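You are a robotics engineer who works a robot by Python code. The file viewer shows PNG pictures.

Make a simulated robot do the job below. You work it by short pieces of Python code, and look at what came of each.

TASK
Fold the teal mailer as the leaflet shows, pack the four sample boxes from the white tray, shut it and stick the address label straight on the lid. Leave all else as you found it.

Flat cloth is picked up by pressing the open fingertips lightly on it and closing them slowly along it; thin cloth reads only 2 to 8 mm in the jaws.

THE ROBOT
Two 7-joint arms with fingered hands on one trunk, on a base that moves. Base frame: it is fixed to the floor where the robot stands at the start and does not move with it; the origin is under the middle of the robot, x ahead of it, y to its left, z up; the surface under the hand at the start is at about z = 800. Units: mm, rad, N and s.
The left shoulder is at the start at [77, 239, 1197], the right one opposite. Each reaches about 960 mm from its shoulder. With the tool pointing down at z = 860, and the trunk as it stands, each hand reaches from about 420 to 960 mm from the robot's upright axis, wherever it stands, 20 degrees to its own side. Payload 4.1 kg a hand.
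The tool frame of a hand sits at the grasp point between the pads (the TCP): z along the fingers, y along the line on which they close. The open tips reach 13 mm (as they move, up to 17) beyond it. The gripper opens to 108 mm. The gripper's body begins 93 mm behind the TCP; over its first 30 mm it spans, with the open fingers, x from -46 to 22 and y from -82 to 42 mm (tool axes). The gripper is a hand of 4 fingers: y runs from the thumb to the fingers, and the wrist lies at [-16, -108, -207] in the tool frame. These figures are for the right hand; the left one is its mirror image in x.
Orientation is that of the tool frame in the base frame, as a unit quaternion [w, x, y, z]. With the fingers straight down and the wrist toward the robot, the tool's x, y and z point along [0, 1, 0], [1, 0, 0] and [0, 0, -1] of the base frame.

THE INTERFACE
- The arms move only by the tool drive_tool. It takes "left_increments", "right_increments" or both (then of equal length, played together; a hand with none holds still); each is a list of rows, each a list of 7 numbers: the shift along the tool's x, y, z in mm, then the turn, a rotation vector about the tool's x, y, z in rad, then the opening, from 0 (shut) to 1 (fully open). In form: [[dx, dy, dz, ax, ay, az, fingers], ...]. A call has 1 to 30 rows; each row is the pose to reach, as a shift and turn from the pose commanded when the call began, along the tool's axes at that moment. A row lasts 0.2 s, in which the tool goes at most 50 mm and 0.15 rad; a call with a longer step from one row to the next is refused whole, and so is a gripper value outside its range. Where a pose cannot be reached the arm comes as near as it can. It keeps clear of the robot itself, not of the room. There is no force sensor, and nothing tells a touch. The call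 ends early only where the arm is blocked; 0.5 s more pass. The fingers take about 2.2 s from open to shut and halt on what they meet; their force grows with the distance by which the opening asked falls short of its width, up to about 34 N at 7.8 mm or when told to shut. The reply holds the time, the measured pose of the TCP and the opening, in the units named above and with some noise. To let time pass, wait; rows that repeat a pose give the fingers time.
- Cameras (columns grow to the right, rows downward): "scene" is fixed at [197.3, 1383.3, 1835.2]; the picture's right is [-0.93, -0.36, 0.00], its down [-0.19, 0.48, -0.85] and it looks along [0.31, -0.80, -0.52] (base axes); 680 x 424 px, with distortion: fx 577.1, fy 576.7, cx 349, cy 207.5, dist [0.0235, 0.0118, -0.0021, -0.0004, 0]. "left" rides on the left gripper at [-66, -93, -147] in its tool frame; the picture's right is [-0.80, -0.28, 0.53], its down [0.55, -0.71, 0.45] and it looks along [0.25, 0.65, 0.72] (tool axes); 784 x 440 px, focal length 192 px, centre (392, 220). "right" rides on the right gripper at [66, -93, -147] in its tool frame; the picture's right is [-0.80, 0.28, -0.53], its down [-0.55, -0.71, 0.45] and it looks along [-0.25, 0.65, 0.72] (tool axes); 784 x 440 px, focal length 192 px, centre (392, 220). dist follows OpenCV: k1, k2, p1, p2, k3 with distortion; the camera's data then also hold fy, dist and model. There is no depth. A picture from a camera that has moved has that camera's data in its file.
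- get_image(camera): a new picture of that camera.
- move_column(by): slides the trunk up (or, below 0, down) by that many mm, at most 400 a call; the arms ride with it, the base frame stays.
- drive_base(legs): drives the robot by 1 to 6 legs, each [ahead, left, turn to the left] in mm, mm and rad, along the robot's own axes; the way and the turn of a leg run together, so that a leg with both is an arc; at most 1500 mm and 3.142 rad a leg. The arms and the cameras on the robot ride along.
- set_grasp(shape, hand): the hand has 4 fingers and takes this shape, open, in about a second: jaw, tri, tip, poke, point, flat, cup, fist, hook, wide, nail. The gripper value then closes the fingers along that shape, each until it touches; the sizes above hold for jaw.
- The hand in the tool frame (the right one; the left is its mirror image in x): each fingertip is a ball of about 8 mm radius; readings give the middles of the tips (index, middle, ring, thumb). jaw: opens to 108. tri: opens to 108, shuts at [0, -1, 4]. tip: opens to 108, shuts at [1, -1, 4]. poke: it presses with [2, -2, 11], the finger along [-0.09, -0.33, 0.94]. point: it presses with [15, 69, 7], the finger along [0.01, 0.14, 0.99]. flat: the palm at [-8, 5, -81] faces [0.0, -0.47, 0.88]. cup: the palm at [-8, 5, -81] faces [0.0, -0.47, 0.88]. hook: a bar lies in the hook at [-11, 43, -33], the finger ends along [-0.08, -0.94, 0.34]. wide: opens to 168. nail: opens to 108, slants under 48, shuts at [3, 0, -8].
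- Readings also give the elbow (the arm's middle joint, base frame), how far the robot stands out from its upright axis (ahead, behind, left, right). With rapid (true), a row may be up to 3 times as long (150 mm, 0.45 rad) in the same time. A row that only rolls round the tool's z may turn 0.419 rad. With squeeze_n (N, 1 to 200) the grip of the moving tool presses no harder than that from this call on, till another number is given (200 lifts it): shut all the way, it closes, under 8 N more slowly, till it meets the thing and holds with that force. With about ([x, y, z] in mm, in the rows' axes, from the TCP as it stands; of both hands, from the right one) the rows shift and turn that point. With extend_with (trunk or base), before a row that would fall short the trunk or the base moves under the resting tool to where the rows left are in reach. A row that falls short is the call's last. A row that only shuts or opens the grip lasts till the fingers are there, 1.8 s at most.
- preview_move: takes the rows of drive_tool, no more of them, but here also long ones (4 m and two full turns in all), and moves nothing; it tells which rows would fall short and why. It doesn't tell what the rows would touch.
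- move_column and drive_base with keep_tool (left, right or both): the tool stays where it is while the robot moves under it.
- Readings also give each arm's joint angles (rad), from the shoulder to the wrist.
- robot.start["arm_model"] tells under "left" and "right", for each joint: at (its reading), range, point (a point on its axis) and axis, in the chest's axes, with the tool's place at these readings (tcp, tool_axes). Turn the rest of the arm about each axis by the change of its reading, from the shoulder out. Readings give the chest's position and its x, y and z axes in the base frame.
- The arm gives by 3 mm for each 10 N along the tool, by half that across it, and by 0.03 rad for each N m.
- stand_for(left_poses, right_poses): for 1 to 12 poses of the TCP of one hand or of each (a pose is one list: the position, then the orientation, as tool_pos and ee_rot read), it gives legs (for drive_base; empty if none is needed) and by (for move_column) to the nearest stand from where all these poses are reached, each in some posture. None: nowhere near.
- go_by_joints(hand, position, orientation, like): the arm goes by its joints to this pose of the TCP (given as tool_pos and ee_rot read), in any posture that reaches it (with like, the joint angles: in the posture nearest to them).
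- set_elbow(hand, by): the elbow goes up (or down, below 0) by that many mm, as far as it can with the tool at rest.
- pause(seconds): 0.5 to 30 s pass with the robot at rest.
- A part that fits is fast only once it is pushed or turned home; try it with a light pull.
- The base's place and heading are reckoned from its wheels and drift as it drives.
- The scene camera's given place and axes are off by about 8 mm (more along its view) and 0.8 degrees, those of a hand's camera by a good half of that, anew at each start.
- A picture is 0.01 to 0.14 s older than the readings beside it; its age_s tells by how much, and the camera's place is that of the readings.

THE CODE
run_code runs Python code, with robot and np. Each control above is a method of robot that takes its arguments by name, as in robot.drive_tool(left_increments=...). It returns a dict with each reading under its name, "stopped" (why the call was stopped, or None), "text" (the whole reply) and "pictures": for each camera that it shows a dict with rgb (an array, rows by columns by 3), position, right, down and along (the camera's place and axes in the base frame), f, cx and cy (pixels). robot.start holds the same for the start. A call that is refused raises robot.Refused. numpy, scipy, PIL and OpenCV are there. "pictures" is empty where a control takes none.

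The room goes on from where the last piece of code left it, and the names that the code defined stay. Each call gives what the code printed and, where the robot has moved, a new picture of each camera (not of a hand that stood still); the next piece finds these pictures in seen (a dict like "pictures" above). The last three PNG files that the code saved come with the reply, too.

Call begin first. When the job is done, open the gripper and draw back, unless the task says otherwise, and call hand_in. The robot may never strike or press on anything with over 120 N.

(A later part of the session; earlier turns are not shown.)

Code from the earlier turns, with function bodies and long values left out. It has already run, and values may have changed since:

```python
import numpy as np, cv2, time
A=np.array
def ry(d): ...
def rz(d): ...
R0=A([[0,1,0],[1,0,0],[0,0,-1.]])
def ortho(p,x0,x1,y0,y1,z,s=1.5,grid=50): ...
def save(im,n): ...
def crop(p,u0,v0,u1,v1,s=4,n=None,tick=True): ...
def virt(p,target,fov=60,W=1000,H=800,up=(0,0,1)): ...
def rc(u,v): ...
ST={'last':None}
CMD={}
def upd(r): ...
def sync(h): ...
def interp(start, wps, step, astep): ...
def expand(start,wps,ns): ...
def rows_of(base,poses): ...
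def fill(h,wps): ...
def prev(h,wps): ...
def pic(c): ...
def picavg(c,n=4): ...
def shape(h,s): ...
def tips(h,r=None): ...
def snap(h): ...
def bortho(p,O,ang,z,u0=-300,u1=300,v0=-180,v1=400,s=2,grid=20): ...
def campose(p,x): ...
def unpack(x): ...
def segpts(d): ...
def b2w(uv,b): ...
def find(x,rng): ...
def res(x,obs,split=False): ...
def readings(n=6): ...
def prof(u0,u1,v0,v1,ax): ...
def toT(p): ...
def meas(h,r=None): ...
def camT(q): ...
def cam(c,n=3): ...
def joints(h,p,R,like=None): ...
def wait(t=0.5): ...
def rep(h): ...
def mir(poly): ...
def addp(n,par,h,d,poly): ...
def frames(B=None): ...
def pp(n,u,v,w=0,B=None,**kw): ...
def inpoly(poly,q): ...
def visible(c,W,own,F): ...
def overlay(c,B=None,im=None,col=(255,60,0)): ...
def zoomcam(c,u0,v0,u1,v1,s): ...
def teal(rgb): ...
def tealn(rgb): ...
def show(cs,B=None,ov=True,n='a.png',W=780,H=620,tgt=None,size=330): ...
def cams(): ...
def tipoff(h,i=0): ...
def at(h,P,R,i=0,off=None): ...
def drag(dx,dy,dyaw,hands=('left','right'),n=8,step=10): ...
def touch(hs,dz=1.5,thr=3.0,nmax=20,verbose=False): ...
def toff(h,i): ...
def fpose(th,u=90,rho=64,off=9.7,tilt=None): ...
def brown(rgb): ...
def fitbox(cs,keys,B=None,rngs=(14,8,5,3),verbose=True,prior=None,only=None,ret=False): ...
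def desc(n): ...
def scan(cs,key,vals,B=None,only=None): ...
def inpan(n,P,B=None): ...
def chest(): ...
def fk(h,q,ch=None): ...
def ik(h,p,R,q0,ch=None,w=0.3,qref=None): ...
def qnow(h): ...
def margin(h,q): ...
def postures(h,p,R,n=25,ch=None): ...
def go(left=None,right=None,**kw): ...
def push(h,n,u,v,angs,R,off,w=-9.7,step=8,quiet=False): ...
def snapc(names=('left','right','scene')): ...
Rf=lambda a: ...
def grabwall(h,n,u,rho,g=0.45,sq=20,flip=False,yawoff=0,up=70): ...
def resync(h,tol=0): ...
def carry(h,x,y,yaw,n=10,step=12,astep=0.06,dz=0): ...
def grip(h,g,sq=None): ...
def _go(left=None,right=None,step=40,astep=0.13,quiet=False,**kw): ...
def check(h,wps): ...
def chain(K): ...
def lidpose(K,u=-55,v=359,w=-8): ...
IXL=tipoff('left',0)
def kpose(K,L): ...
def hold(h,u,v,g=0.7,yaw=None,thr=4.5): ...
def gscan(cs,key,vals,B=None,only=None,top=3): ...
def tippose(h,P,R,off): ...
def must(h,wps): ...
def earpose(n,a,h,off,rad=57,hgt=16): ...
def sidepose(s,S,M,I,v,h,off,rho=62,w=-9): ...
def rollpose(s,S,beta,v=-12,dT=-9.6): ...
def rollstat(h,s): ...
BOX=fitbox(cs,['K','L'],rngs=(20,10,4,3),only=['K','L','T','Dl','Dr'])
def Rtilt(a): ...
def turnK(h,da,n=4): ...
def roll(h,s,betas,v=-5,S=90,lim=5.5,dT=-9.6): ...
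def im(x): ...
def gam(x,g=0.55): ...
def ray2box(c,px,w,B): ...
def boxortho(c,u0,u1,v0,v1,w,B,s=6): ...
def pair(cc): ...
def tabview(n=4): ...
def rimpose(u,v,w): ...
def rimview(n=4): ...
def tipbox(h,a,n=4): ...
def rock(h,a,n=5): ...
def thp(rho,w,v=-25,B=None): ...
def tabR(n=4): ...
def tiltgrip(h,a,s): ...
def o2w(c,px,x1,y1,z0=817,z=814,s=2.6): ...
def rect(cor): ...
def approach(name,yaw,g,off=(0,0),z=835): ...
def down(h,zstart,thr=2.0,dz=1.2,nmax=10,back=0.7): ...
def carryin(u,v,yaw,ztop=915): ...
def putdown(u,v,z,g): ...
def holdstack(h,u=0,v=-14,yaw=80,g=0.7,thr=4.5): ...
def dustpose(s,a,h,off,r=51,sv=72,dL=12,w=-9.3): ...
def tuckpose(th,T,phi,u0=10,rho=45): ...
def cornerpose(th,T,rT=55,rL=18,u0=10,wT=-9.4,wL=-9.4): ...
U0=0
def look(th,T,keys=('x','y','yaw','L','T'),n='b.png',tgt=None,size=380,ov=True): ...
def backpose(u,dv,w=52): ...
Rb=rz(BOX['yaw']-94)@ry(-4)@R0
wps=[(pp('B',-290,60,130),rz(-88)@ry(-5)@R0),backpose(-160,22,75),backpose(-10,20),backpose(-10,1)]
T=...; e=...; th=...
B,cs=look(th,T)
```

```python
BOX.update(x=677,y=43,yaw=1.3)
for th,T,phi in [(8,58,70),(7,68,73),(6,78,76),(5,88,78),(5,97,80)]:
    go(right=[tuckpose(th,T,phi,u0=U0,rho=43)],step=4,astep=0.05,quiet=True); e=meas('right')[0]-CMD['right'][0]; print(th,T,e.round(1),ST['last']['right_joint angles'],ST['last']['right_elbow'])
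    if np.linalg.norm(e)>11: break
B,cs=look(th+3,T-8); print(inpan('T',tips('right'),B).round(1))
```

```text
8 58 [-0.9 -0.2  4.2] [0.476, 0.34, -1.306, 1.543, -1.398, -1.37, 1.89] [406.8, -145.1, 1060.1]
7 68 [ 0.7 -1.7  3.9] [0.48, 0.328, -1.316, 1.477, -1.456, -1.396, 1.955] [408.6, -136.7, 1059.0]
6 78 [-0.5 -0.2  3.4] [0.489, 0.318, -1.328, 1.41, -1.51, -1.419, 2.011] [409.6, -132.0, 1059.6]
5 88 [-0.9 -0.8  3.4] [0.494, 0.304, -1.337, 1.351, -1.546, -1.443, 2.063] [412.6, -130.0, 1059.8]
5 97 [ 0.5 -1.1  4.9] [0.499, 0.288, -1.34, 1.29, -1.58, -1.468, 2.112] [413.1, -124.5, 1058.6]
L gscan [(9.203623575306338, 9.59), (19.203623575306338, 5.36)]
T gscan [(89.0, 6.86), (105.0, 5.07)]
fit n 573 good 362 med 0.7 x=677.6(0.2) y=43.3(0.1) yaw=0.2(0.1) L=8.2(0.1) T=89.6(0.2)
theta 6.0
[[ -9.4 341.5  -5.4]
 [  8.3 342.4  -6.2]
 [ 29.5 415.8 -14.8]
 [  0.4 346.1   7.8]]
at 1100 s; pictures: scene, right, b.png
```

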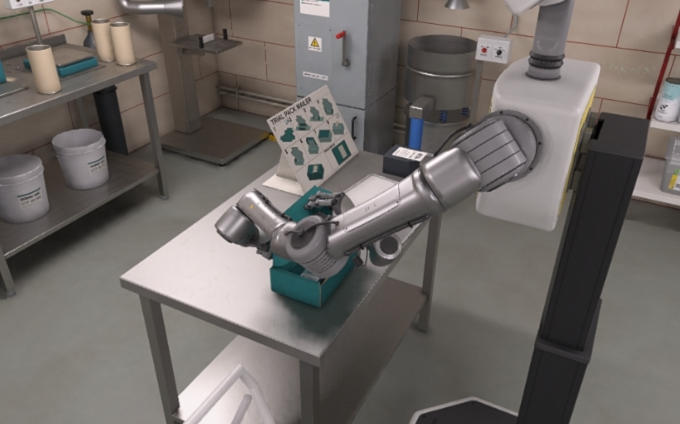

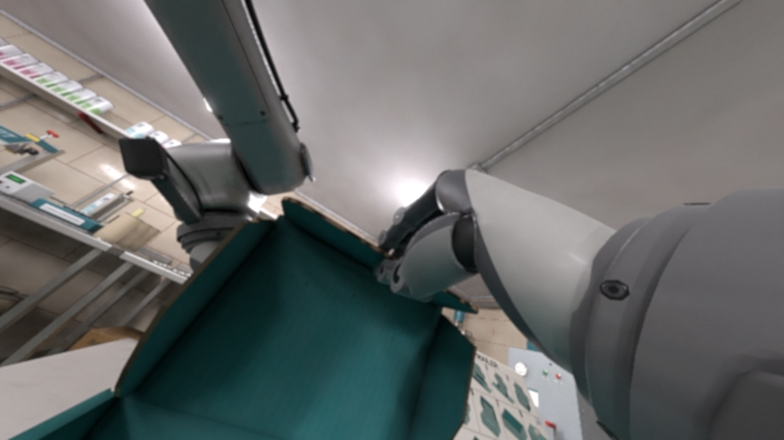

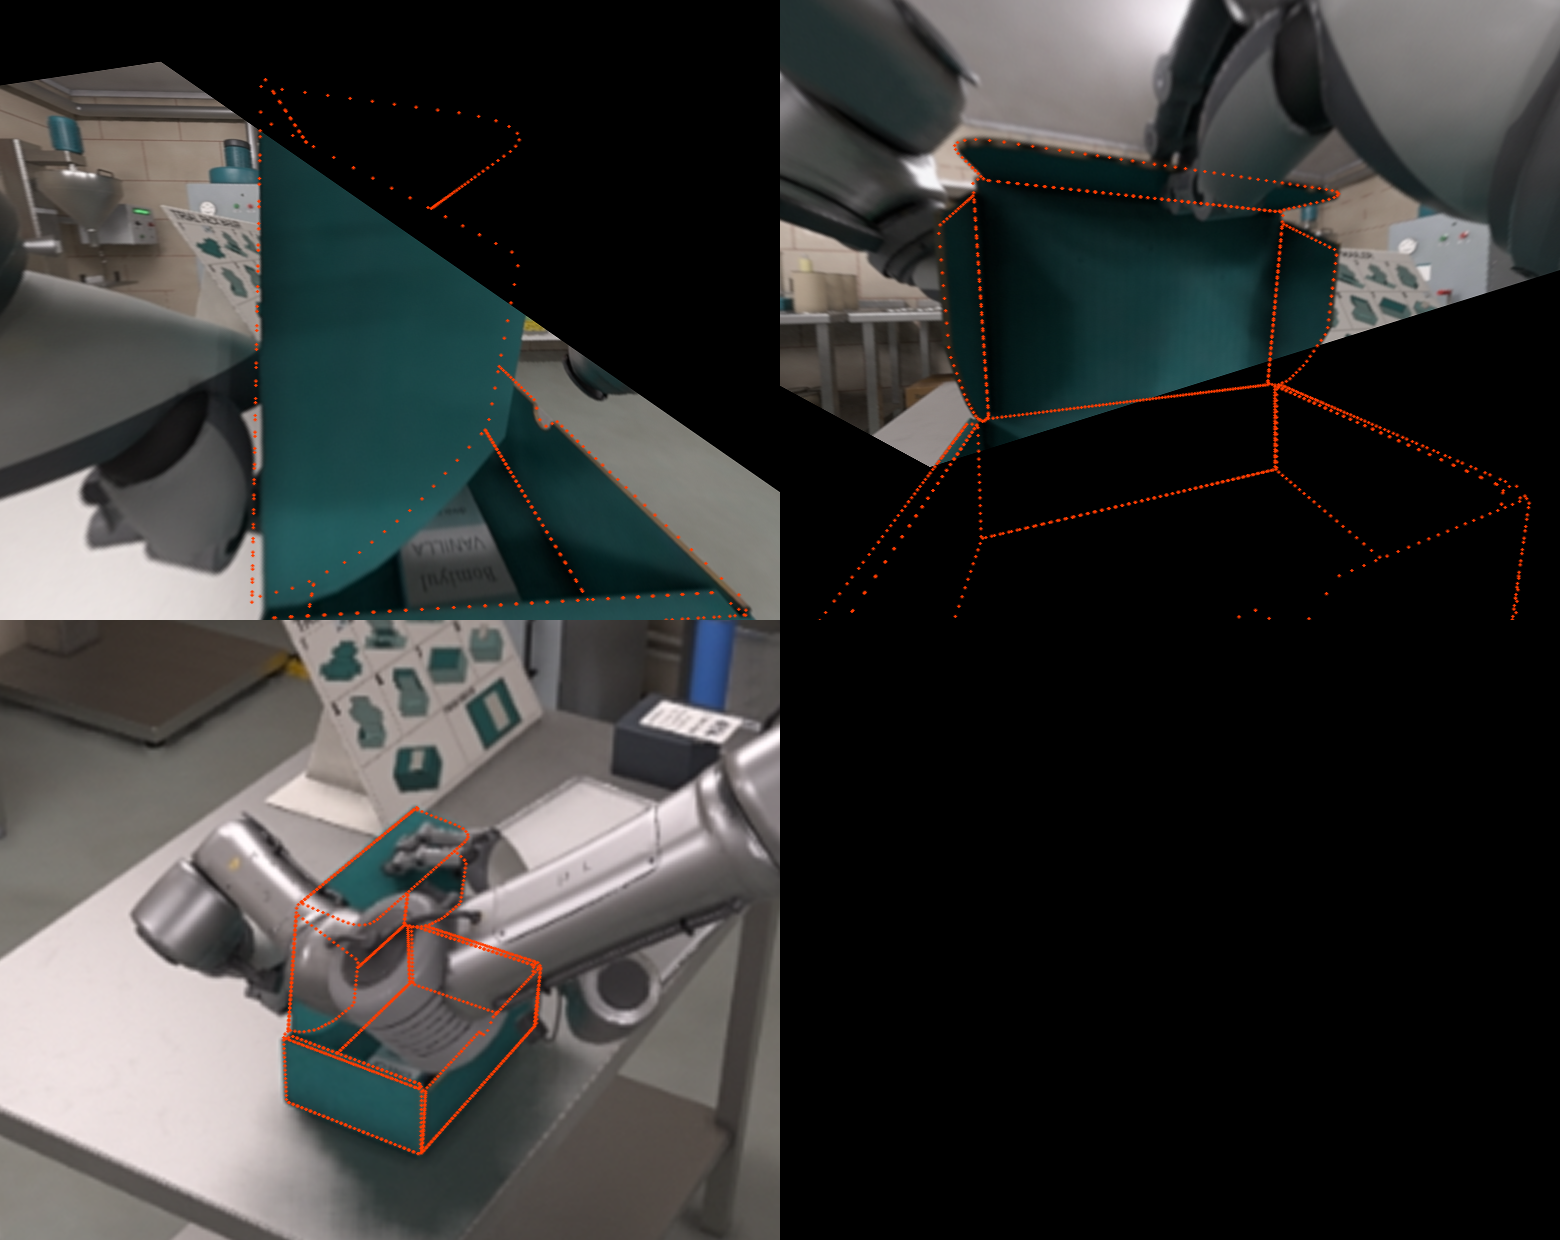

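```python
for th,T,phi in [(5,104,81),(5,111,82)]:
    go(right=[tuckpose(th,T,phi,u0=U0,rho=43)],step=4,astep=0.05,quiet=True); e=meas('right')[0]-CMD['right'][0]; print(th,T,e.round(1),ST['last']['right_joint angles'])
    if np.linalg.norm(e)>11: break
B,cs=look(th+1,T-8); print(inpan('T',tips('right'),B).round(1))
```

```text
5 104 [-1.3 -1.7  6.9] [0.501, 0.278, -1.346, 1.25, -1.6, -1.487, 2.147]
5 111 [ 0.7 -1.3  7.3] [0.508, 0.262, -1.346, 1.197, -1.62, -1.506, 2.187]
L gscan [(6.203623575306338, 11.71), (16.203623575306338, 5.1)]
T gscan [(101.0, 7.14), (109.0, 5.07)]
fit n 557 good 420 med 0.58 x=677.1(0.2) y=43.9(0.1) yaw=0.2(0.1) L=6.5(0.1) T=99.9(0.2)
theta 4.3
[[ -9.  340.3  -6.2]
 [  7.2 340.4  -6.8]
 [ 30.2 415.7 -20.2]
 [  0.2 347.8   5.7]]
at 1102 s; pictures: scene, right, b.png
```

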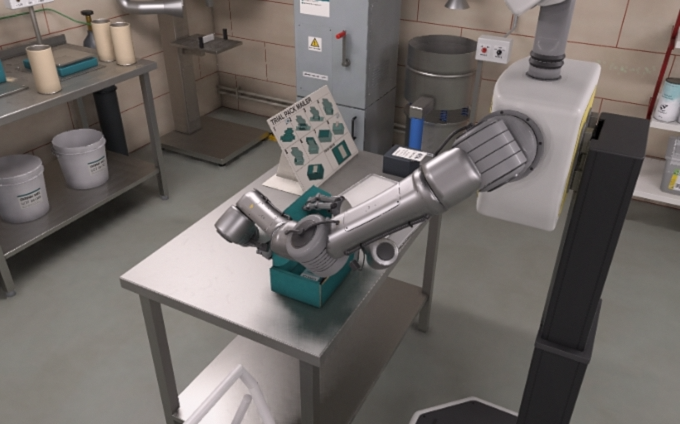

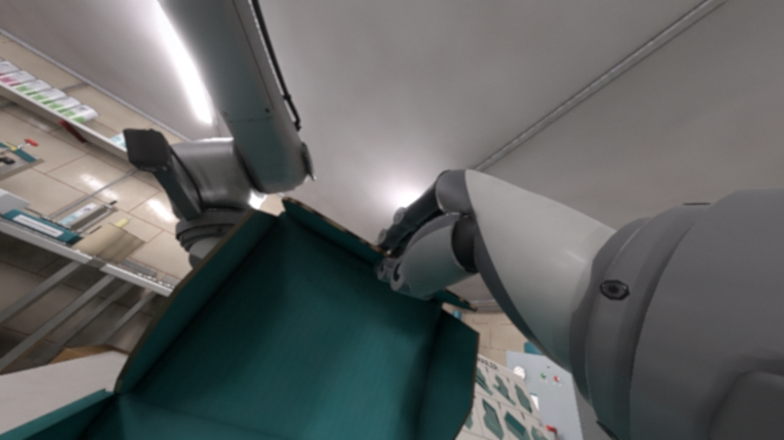

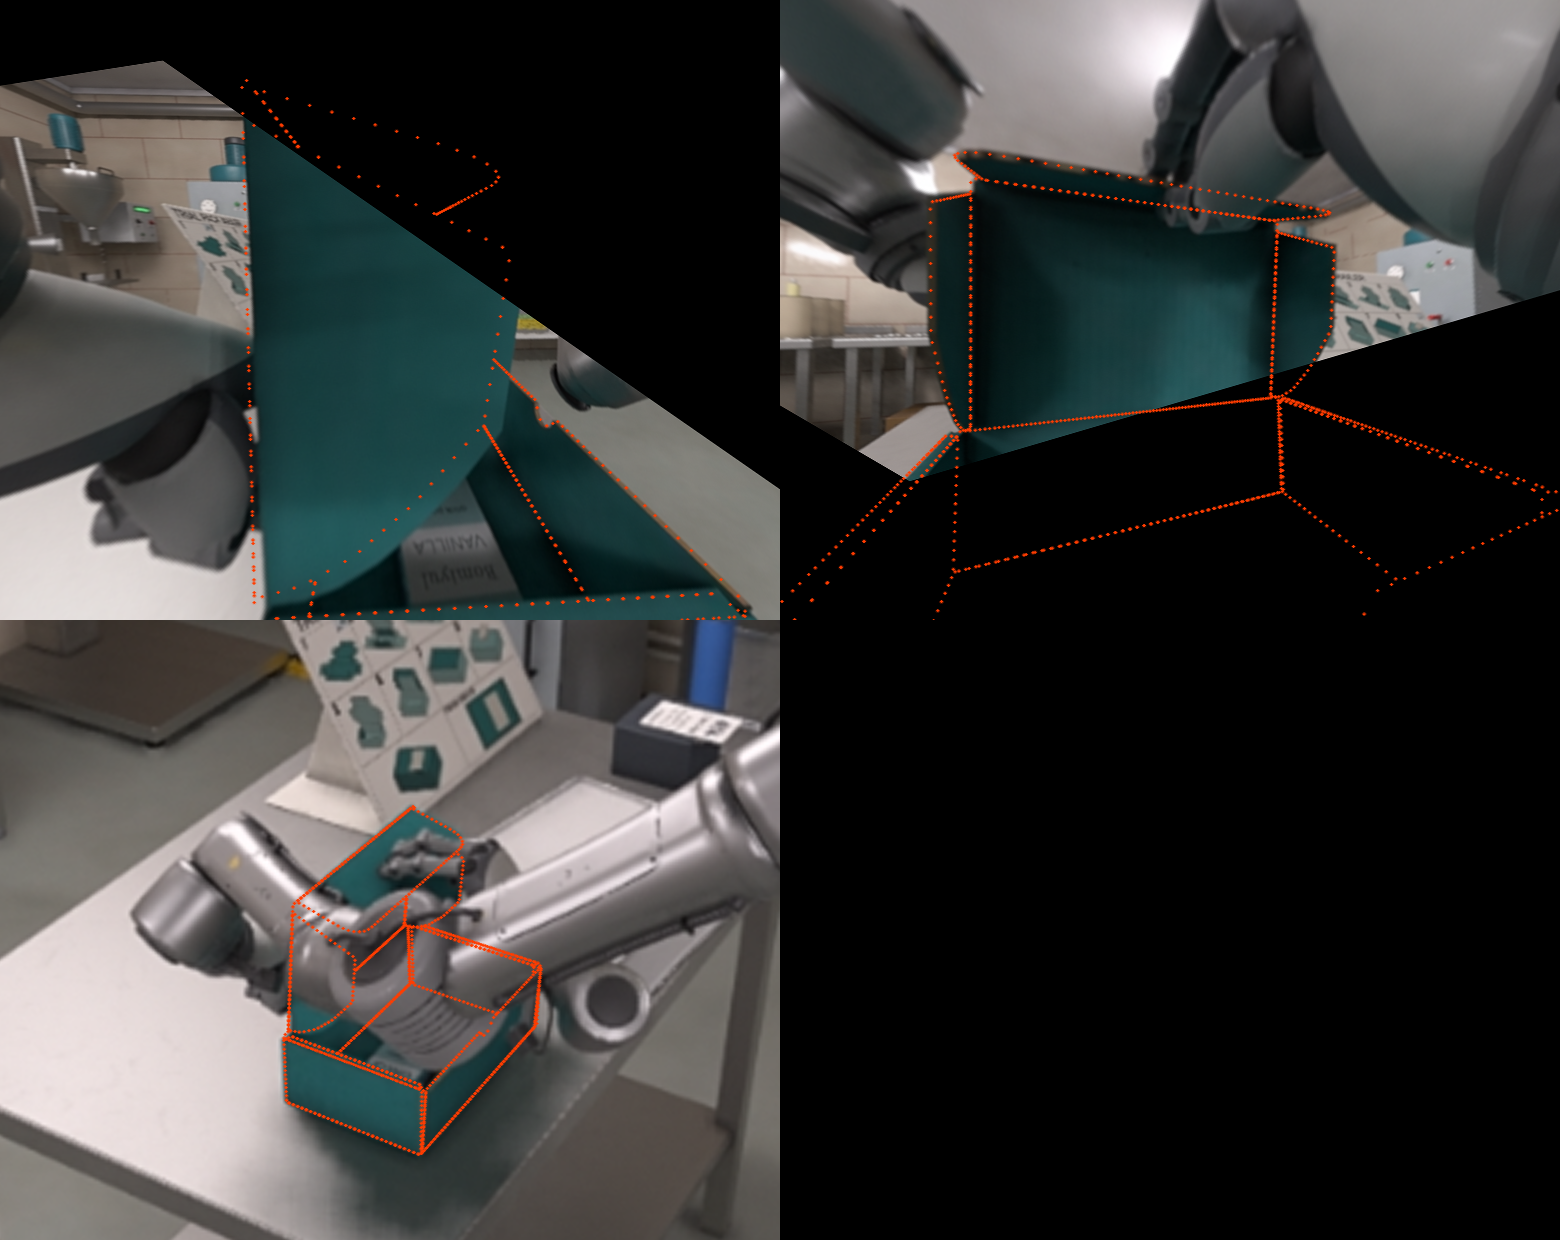

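```python
p,R,g=CMD['right']
go(right=[(p-R[:,1]*7.5,R,0.18)],step=3); wait(0.7)
B,cs=look(4,103); print(inpan('T',tips('right'),B).round(1))
```

```text
right at [ 700.8   42.4 1004.9] err [ 1.6 -1.1  2.2] rot err [-0.1 -0.1  0.1] gap 21.1 elbow [ 381. -271. 1054.] q [ 0.5   0.26 -1.35  1.2  -1.61 -1.49  2.18]
L gscan [(9.203623575306338, 13.1)]
T gscan [(109.0, 6.37), (79.0, 2.44)]
fit n 611 good 393 med 0.85 x=677.0(0.2) y=43.4(0.1) yaw=0.8(0.1) L=8.2(0.1) T=106.5(0.2)
theta 6.0
[[ -9.2 338.1  -8.4]
 [ 10.4 337.6  -7.8]
 [ 27.2 406.1 -18. ]
 [  0.9 357.2  24. ]]
at 1104 s; pictures: scene, right, b.png
```

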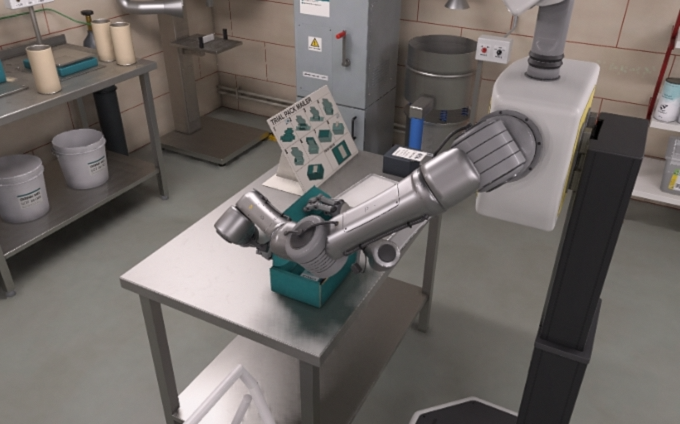

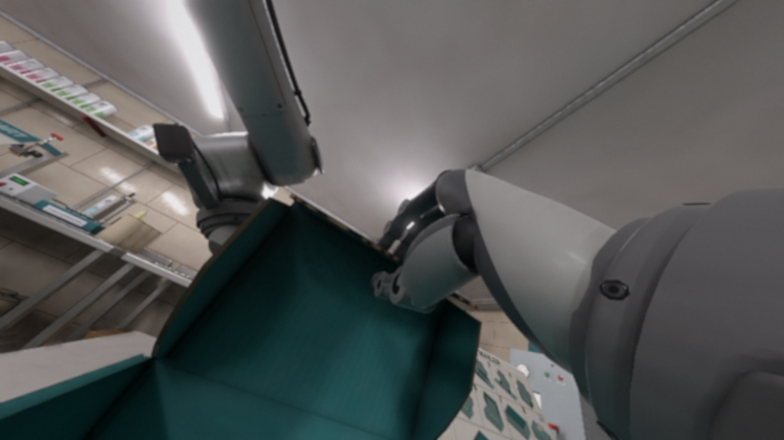

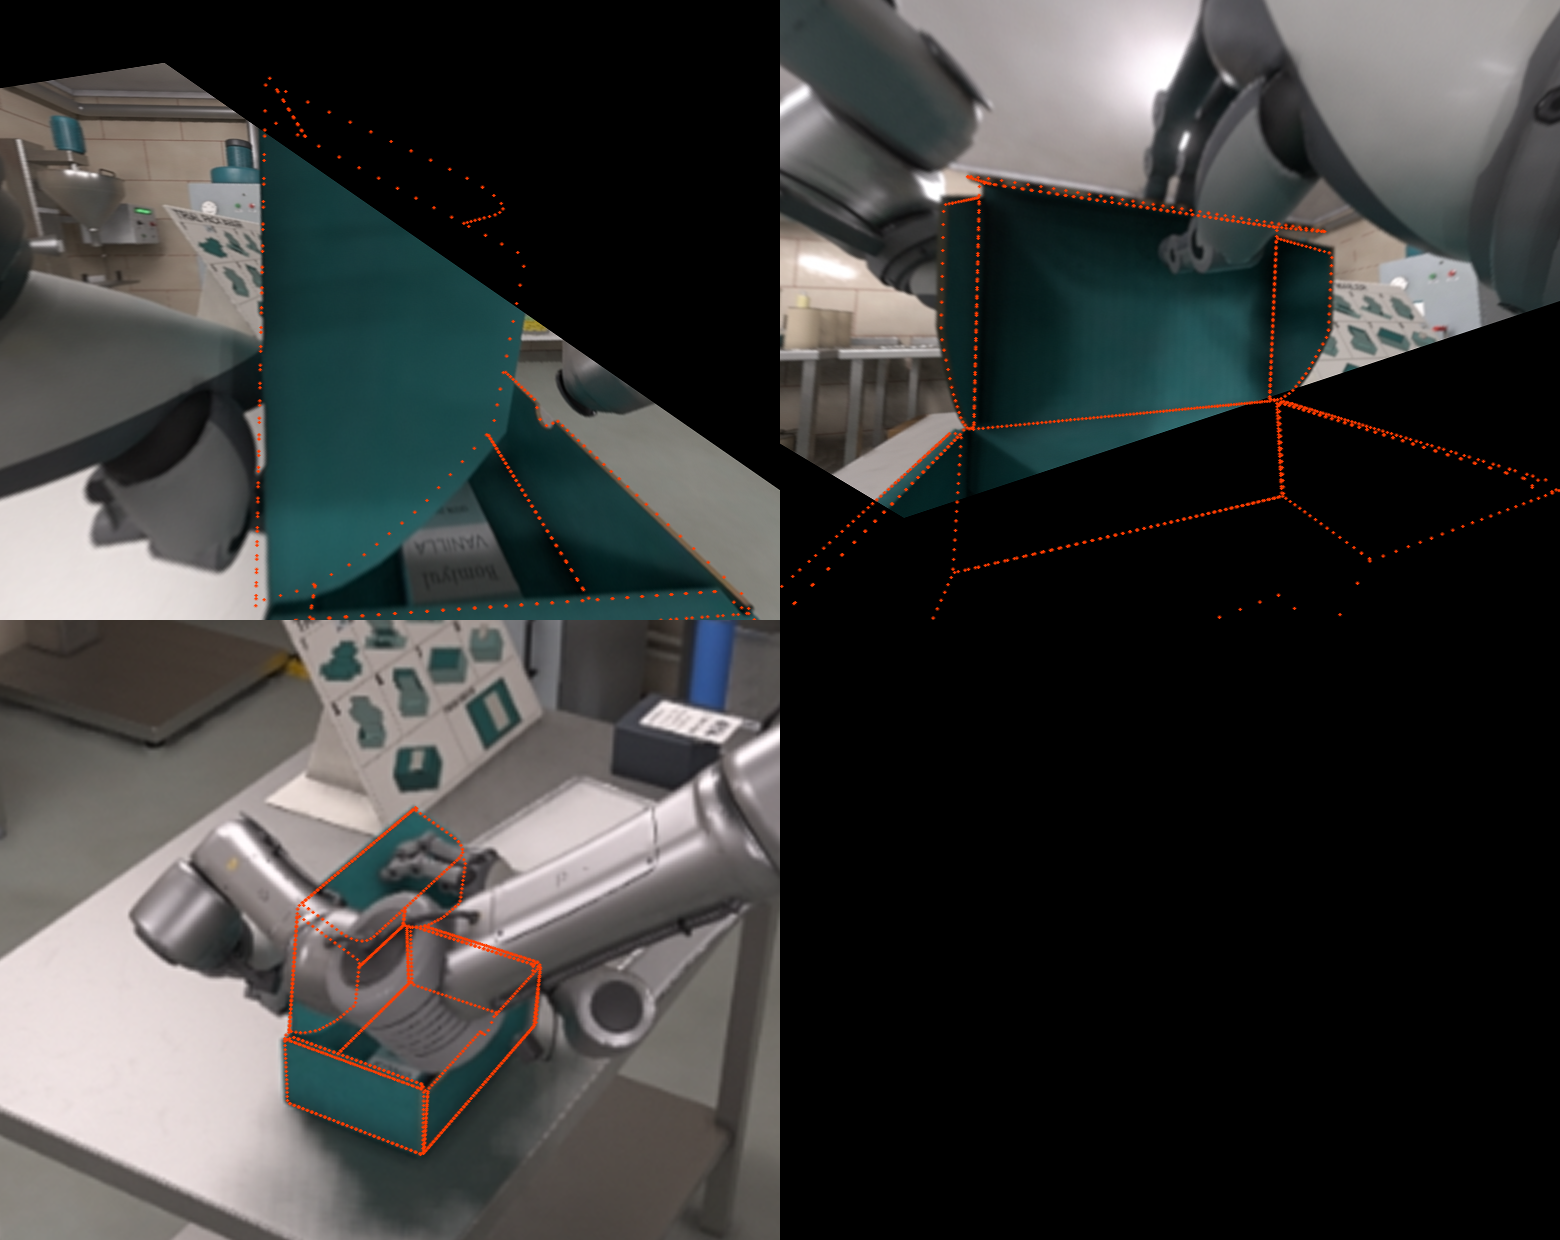

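```python
BOX.update(x=677,y=43.4,yaw=1.0)
go(right=[tuckpose(5,T,phi,u0=U0,rho=43)+(0.25,) for T,phi in [(105,80),(90,76),(75,72),(68,70)]],step=6,astep=0.06,quiet=True)
grip('right',0.45)
p,R,g=CMD['right']; go(right=[(p-R[:,2]*65,R),(p-R[:,2]*65+[0,0,60],rz(BOX['yaw'])@ry(-40)@R0)],step=15); wait(1.0)
B,cs=look(3,66,keys=('x','y','yaw','L','T','Dl','Dr'))
```

```text
right gap 47.4 [[8.9, 32.3, 4.2], [-9.0, 31.5, 3.2], [-26.9, -7.7, -59.9], [-3.0, -31.5, 3.7]]
right at [ 638.9   43.3 1124.4] err [ 2.   0.6 -0.1] rot err [-0.3  0.4  0.3] gap 47.4 elbow [ 362. -262. 1046.] q [ 0.43  0.22 -1.15  2.12 -0.79 -1.58  1.12]
L gscan [(11.203623575306338, 10.38)]
T gscan [(64.0, 9.26), (46.0, 6.29)]
fit n 720 good 593 med 0.55 x=676.7(0.2) y=44.2(0.1) yaw=0.9(0.1) L=7.7(0.1) T=74.4(0.5) Dl=92.7(0.3) Dr=97.5(0.4)
theta 5.5
at 1111 s; pictures: scene, right, b.png
```

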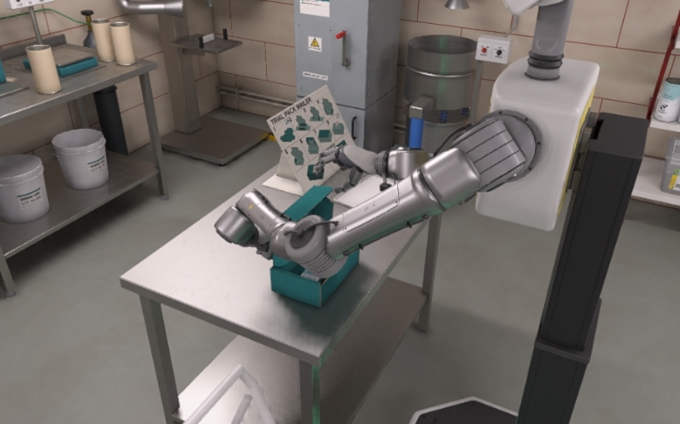

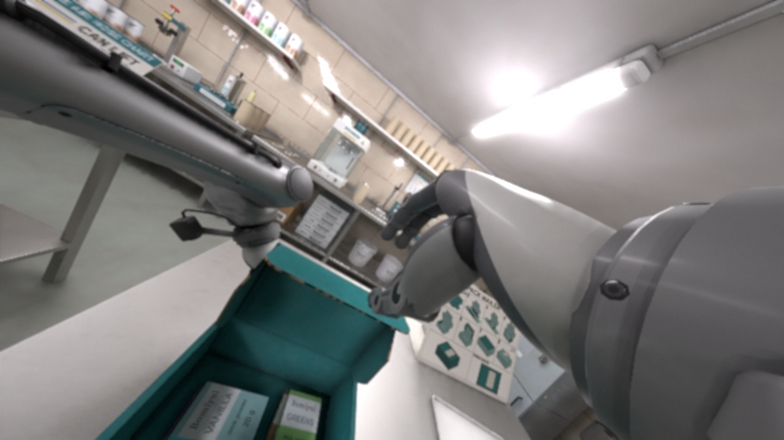

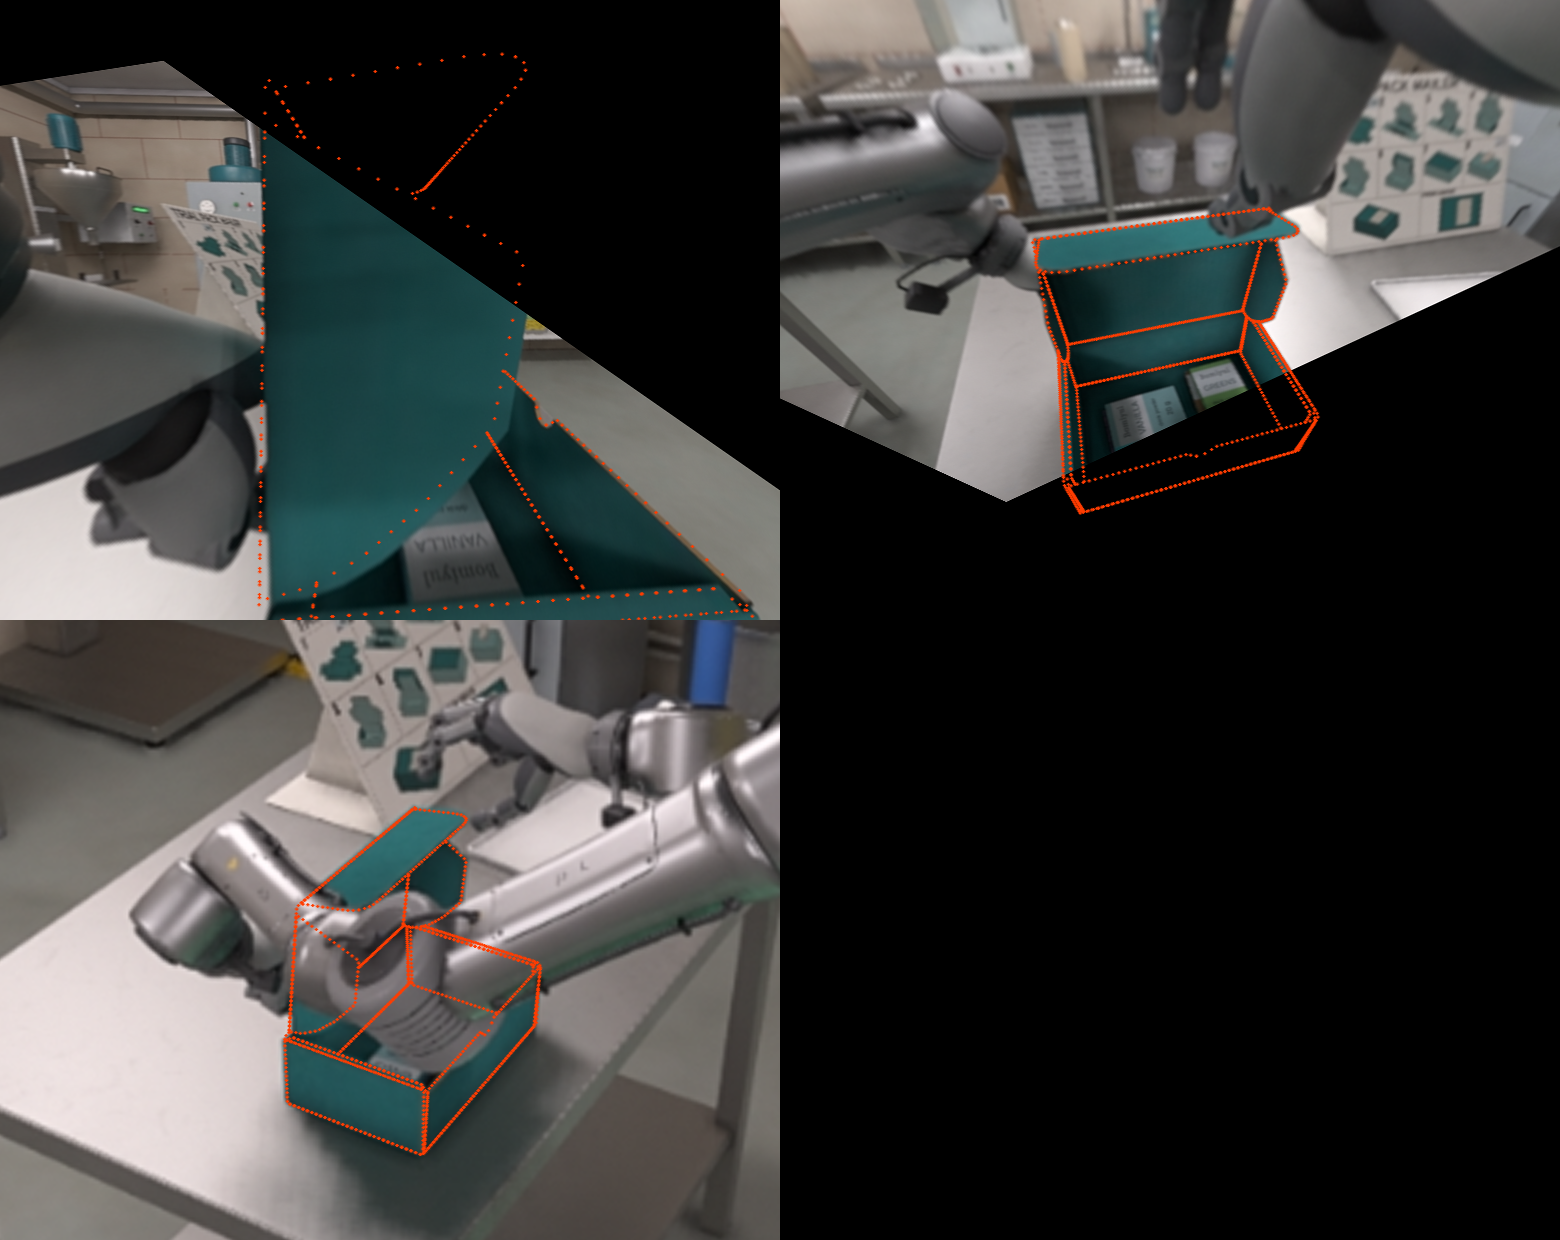

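```python
BOX.update(B)
upd(robot.set_elbow(hand='right',by=200)); rep('right')
U0=5; RT,RL=56,17
(p,R,g),tl=cornerpose(5.5,100,RT,RL,u0=U0); print(p,tl,g)
pre=(p+R[:,1]*3+[0,0,55],R,g+0.08)
wps=[(A([690,p[1],1115.]),rz(BOX['yaw'])@ry(-15)@R0,g+0.08),pre]
must('right',wps+[(p,R)])
go(right=wps,step=15,astep=0.08); wait(0.5)
print(inpan('T',tips('right')).round(1)[3],inpan('L',tips('right')).round(1)[:2])
cs=snapc(); show(cs,n='b.png',tgt=pp('B',0,50,190),size=300)
```

```text
right at [ 639.2   42.  1126. ] err [ 2.3 -0.7  1.5] rot err [-0.1 -0.1  0.3] gap 47.4 elbow [ 546. -285. 1243.] q [ 1.14  0.45 -1.79  2.22 -0.3  -2.02  1.93]
[ 719.15   39.88 1021.25] -8.526068608676196 0.4900852759204757
right at [ 722.    38.7 1076.6] err [-0.1 -1.2  0.8] rot err [-0.   0.1  0.2] gap 61.5 elbow [ 558. -312. 1290.] q [ 1.2   0.55 -1.32  1.92  0.77 -1.54  1.59]
[ 11.4 369.4 -40.7] [[ -2.6 339.4 -22.3]
 [ 14.8 338.6 -21.9]]
at 1116 s; pictures: scene, right, b.png
```

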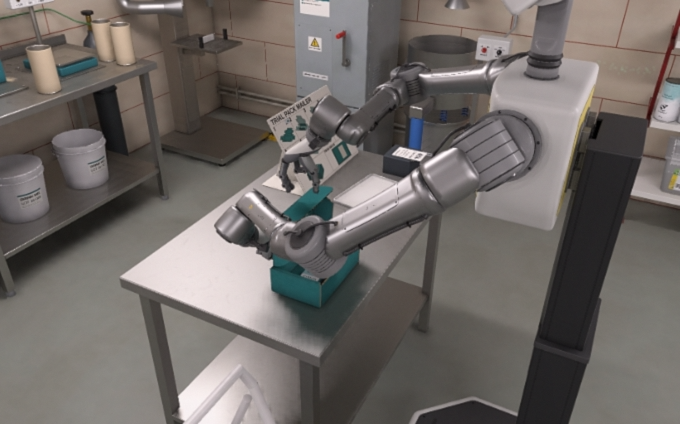

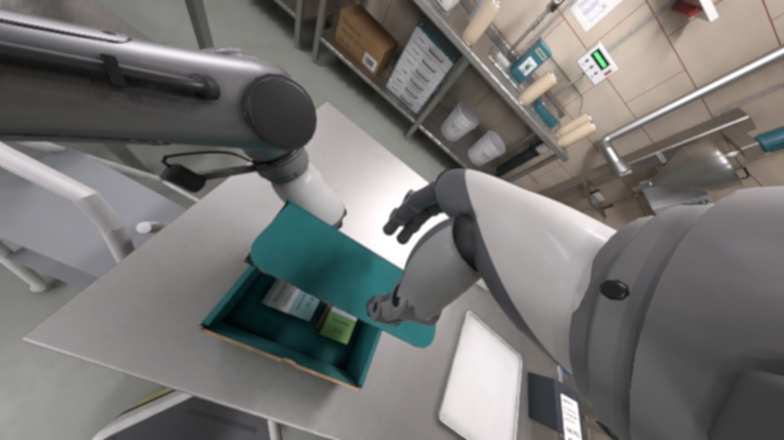

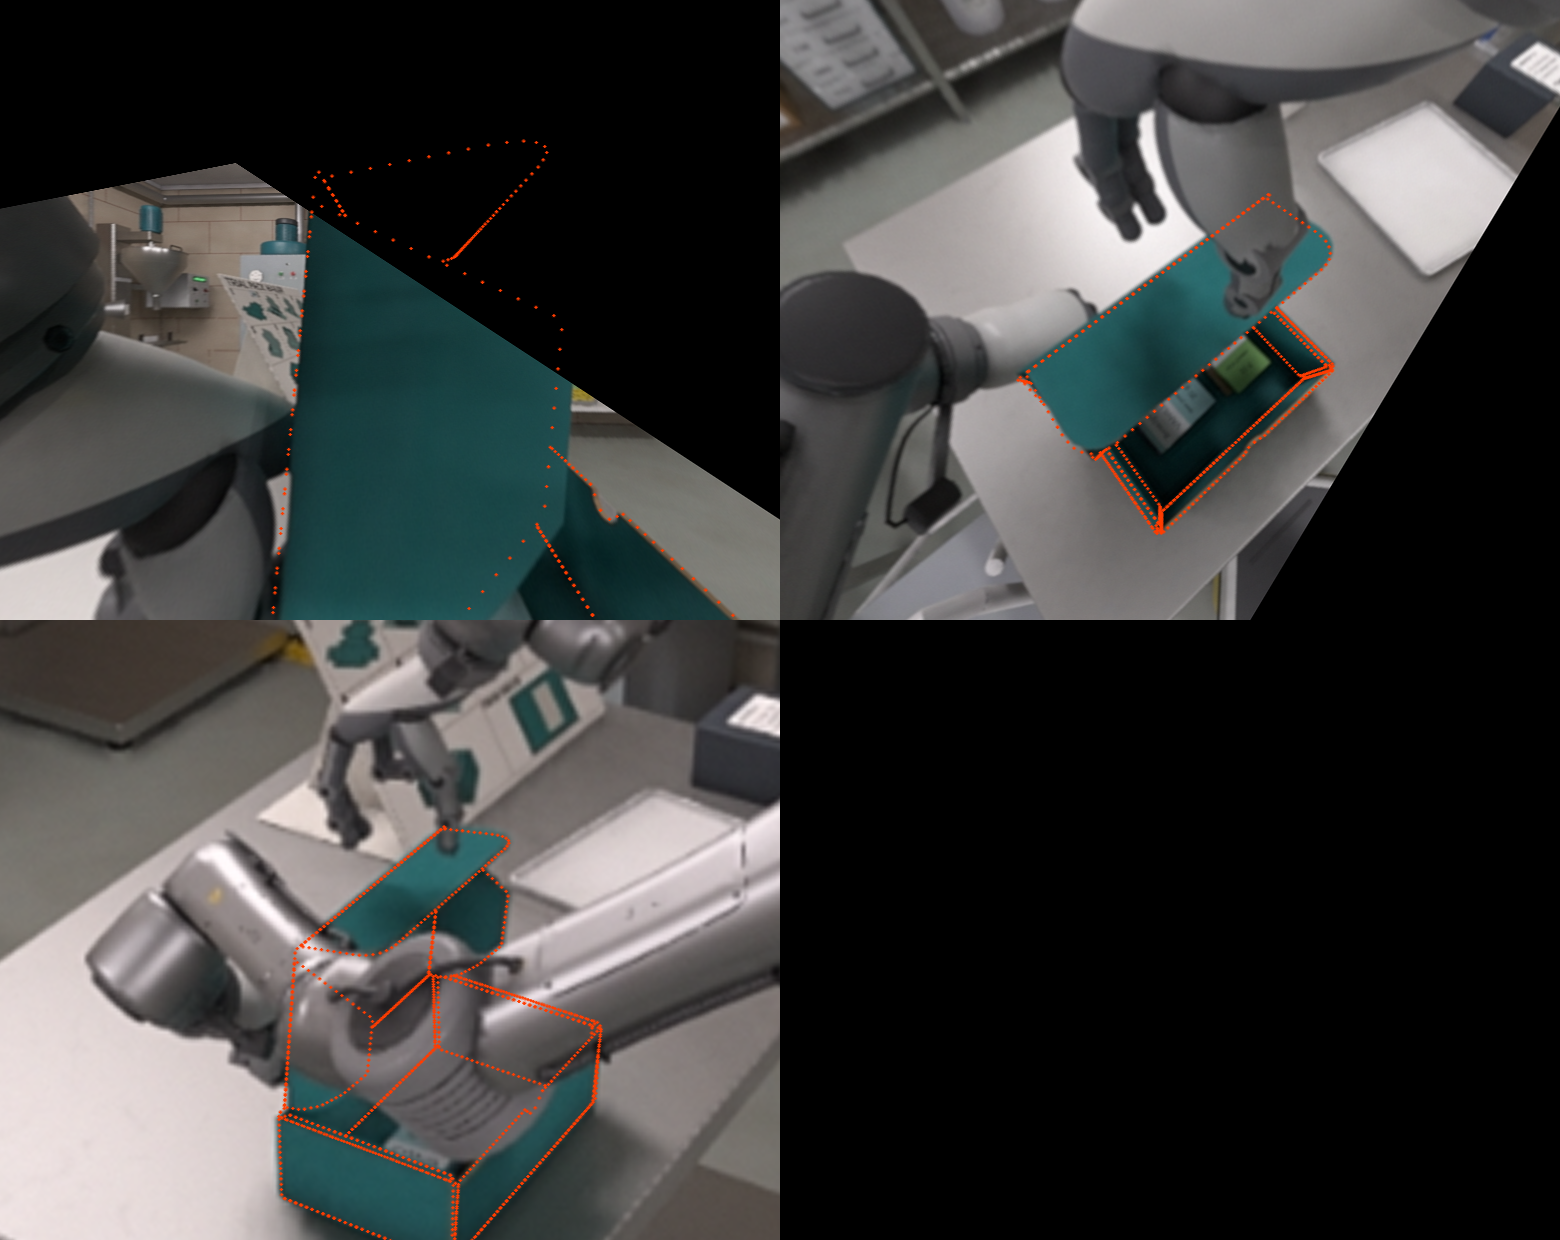

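```python
import inspect
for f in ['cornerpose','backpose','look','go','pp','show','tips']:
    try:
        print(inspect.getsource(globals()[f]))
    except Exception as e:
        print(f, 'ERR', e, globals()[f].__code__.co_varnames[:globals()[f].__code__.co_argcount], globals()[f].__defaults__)
print(BOX)
print(CMD)
cs=snapc()
for c,n in zip(cs,['l','r','s']):
    save(gam(c['rgb']) if n!='s' else c['rgb'],'a_'+n+'.png')
```

```text
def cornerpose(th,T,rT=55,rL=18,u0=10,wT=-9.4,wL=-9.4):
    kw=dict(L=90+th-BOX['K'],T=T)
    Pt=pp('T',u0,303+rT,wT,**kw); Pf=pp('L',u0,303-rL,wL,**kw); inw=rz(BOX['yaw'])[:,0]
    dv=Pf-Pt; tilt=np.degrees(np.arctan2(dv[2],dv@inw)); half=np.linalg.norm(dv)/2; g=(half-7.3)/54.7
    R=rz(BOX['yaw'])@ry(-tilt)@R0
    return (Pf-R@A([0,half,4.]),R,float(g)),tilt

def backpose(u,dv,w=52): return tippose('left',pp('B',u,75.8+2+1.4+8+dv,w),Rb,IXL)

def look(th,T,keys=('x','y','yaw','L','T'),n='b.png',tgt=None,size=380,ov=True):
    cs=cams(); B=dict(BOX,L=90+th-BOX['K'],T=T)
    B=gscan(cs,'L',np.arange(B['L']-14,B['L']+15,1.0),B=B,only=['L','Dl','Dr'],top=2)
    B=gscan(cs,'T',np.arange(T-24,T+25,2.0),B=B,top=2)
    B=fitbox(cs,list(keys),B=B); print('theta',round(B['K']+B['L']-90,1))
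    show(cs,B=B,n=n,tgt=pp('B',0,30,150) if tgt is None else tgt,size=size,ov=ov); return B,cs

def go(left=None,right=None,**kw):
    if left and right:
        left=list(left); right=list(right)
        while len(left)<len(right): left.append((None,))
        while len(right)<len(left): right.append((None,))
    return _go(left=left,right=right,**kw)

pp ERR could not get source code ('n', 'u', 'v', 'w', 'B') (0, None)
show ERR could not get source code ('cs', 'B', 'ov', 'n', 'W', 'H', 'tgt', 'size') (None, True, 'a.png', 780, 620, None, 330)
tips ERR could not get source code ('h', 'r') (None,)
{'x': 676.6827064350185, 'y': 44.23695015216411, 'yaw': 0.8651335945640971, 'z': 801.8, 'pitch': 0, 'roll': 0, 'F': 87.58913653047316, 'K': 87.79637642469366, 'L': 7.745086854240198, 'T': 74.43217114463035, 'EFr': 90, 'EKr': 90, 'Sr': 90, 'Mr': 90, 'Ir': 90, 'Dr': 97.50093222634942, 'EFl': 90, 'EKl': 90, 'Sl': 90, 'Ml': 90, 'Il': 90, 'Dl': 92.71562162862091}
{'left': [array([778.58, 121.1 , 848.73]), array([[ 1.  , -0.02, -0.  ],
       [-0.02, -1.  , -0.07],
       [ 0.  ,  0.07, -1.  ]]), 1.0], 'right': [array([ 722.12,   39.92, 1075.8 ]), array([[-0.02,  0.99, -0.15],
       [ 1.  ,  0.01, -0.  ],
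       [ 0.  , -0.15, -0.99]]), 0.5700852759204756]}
at 1116 s; pictures: a_l.png, a_r.png, a_s.png
```

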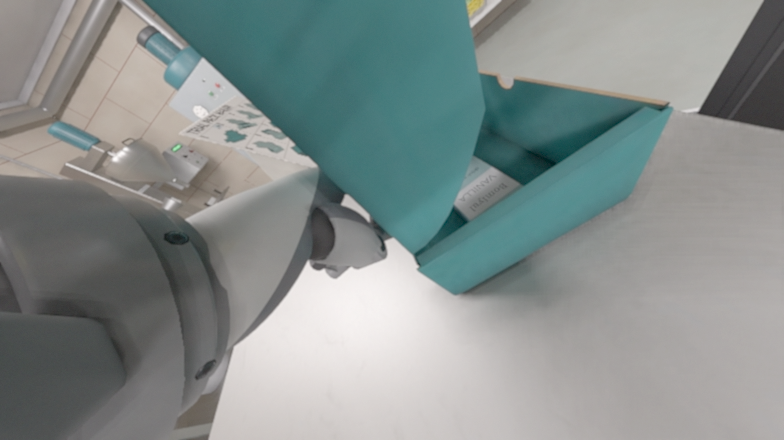

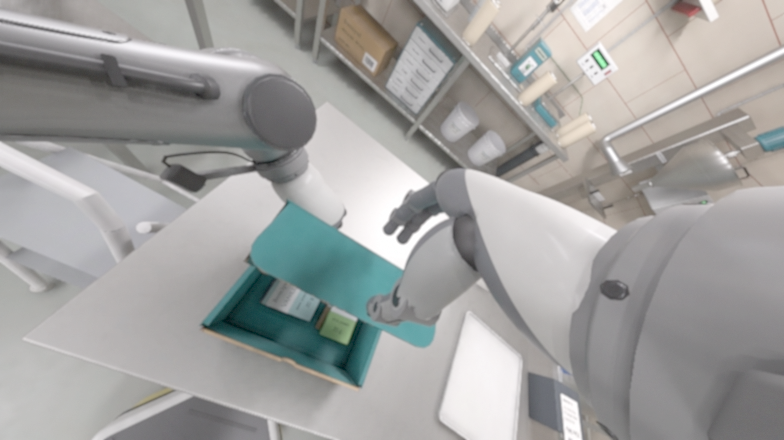

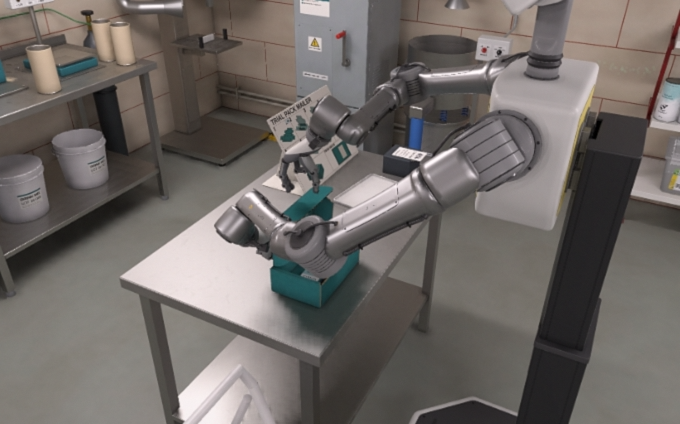

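```python
print(tips('right'))
tp=tips('right')
try:
    for i,t in enumerate(tp):
        print(i,np.round(t,1),'T',np.round(inpan('T',t,BOX),1),'L',np.round(inpan('L',t,BOX),1))
except Exception as e: print('err',e)
print(U0,RT,RL)
for th in [5.5,10,20,30,40,50,60,66,70]:
    (p,R,g),tl=cornerpose(th,100,RT,RL,u0=U0)
    print(th,np.round(p,1),round(g,2),round(tl,1))
print(np.round(pp('T',U0,303,0),1),np.round(pp('T',U0,303+69.5,0),1),np.round(pp('L',U0,154,0),1))
print(ST['last'].keys())
```

```text
[[ 759.74   48.05 1066.65]
 [ 759.72   30.64 1065.83]
 [ 723.69   11.63 1136.94]
 [ 683.01   32.97 1079.93]]
0 [ 759.7   48.  1066.6] T [[ -2.6 291.3 -41.1]] L [[ -2.6 339.4 -22.3]]
1 [ 759.7   30.6 1065.8] T [[ 14.8 291.4 -40.2]] L [[ 14.8 338.6 -21.9]]
2 [ 723.7   11.6 1136.9] T [[  33.3  339.6 -103.9]] L [[ 33.3 412.9   7.4]]
3 [ 683.    33.  1079.9] T [[ 11.4 369.4 -40.7]] L [[ 11.4 360.1  53. ]]
5 56 17
5.5 [ 719.2   39.9 1021.2] 0.49 -8.5
10 [ 708.2   39.7 1018. ] 0.49 -4.0
20 [ 685.    39.4 1007.6] 0.49 6.0
30 [663.9  39.  993.4] 0.49 16.0
40 [645.6  38.8 975.8] 0.49 26.0
50 [630.7  38.5 955.3] 0.49 36.0
60 [619.6  38.4 932.4] 0.49 46.0
66 [614.8  38.3 917.9] 0.49 52.0
70 [612.5  38.3 908. ] 0.49 56.0
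[ 741.2   40.2 1028.2] [ 672.8   39.2 1040.3] [755.6  40.4 879.9]
dict_keys(['stopped', 'text', 'clock', 'left_tool_pos', 'left_ee_rot', 'left_finger_gap', 'left_shape', 'left_fingertips', 'left_joint angles', 'left_elbow', 'right_tool_pos', 'right_ee_rot', 'right_finger_gap', 'right_shape', 'right_fingertips', 'right_joint angles', 'right_elbow', 'trunk travel left (down, up)', 'robot x, y, heading', 'stands out', 'chest position', 'chest axes', 'pictures'])
at 1116 s; pictures: none, as the robot has not moved
```

```python
(p,R,g),tl=cornerpose(5.5,100,RT,RL,u0=U0)
go(right=[(A([722.3,39.9,1070]),R,g)],step=10,quiet=True)
wait(0.5)
go(right=[(A([722.3,39.9,1048]),R,g)],step=6,quiet=True)
for i,t in enumerate(tips('right')):
    print(i,np.round(t,1),'T',np.round(inpan('T',t,BOX),1),'L',np.round(inpan('L',t,BOX),1))
go(right=[(A([721,39.9,1034]),R,g),(p,R,g)],step=4,quiet=True)
wait(0.5)
B,cs=look(5.5,100)
for i,t in enumerate(tips('right')):
    print(i,np.round(t,1),'T',np.round(inpan('T',t,B),1),'L',np.round(inpan('L',t,B),1))
print(ST['last']['right_joint angles'])
```

```text
0 [ 755.9   50.7 1040.6] T [[ -5.3 290.5 -14.7]] L [[ -5.3 313.8 -16. ]]
1 [ 755.5   33.1 1041.1] T [[ 12.3 291.2 -15.1]] L [[ 12.3 314.4 -15.4]]
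2 [ 724.5   13.2 1109.6] T [[ 31.7 334.  -77.1]] L [[ 31.7 385.6   9.2]]
3 [ 687.    37.9 1051.8] T [[  6.5 360.5 -13.7]] L [[  6.5 331.6  51.7]]
L gscan [(15.703623575306338, 5.11), (10.703623575306338, 3.86)]
T gscan [(114.0, 8.6), (92.0, 7.01)]
fit n 650 good 540 med 0.58 x=676.9(0.1) y=44.3(0.1) yaw=0.6(0.1) L=10.8(0.1) T=96.1(0.5)
theta 8.6
0 [ 755.    49.2 1012.5] T [[ -4.  285.8  19.8]] L [[ -4.  285.1 -19.2]]
1 [ 754.6   31.6 1013. ] T [[ 13.6 286.2  19.2]] L [[ 13.6 285.7 -18.7]]
2 [ 723.7   11.8 1081.6] T [[ 33.1 298.8 -55.1]] L [[ 33.1 358.2   1.8]]
3 [ 686.1   36.4 1023.9] T [[  8.  349.7  -8.8]] L [[  8.  306.8  47.3]]
[1.121, 0.515, -1.374, 1.85, 0.672, -1.471, 1.59]
at 1121 s; pictures: scene, right, b.png
```

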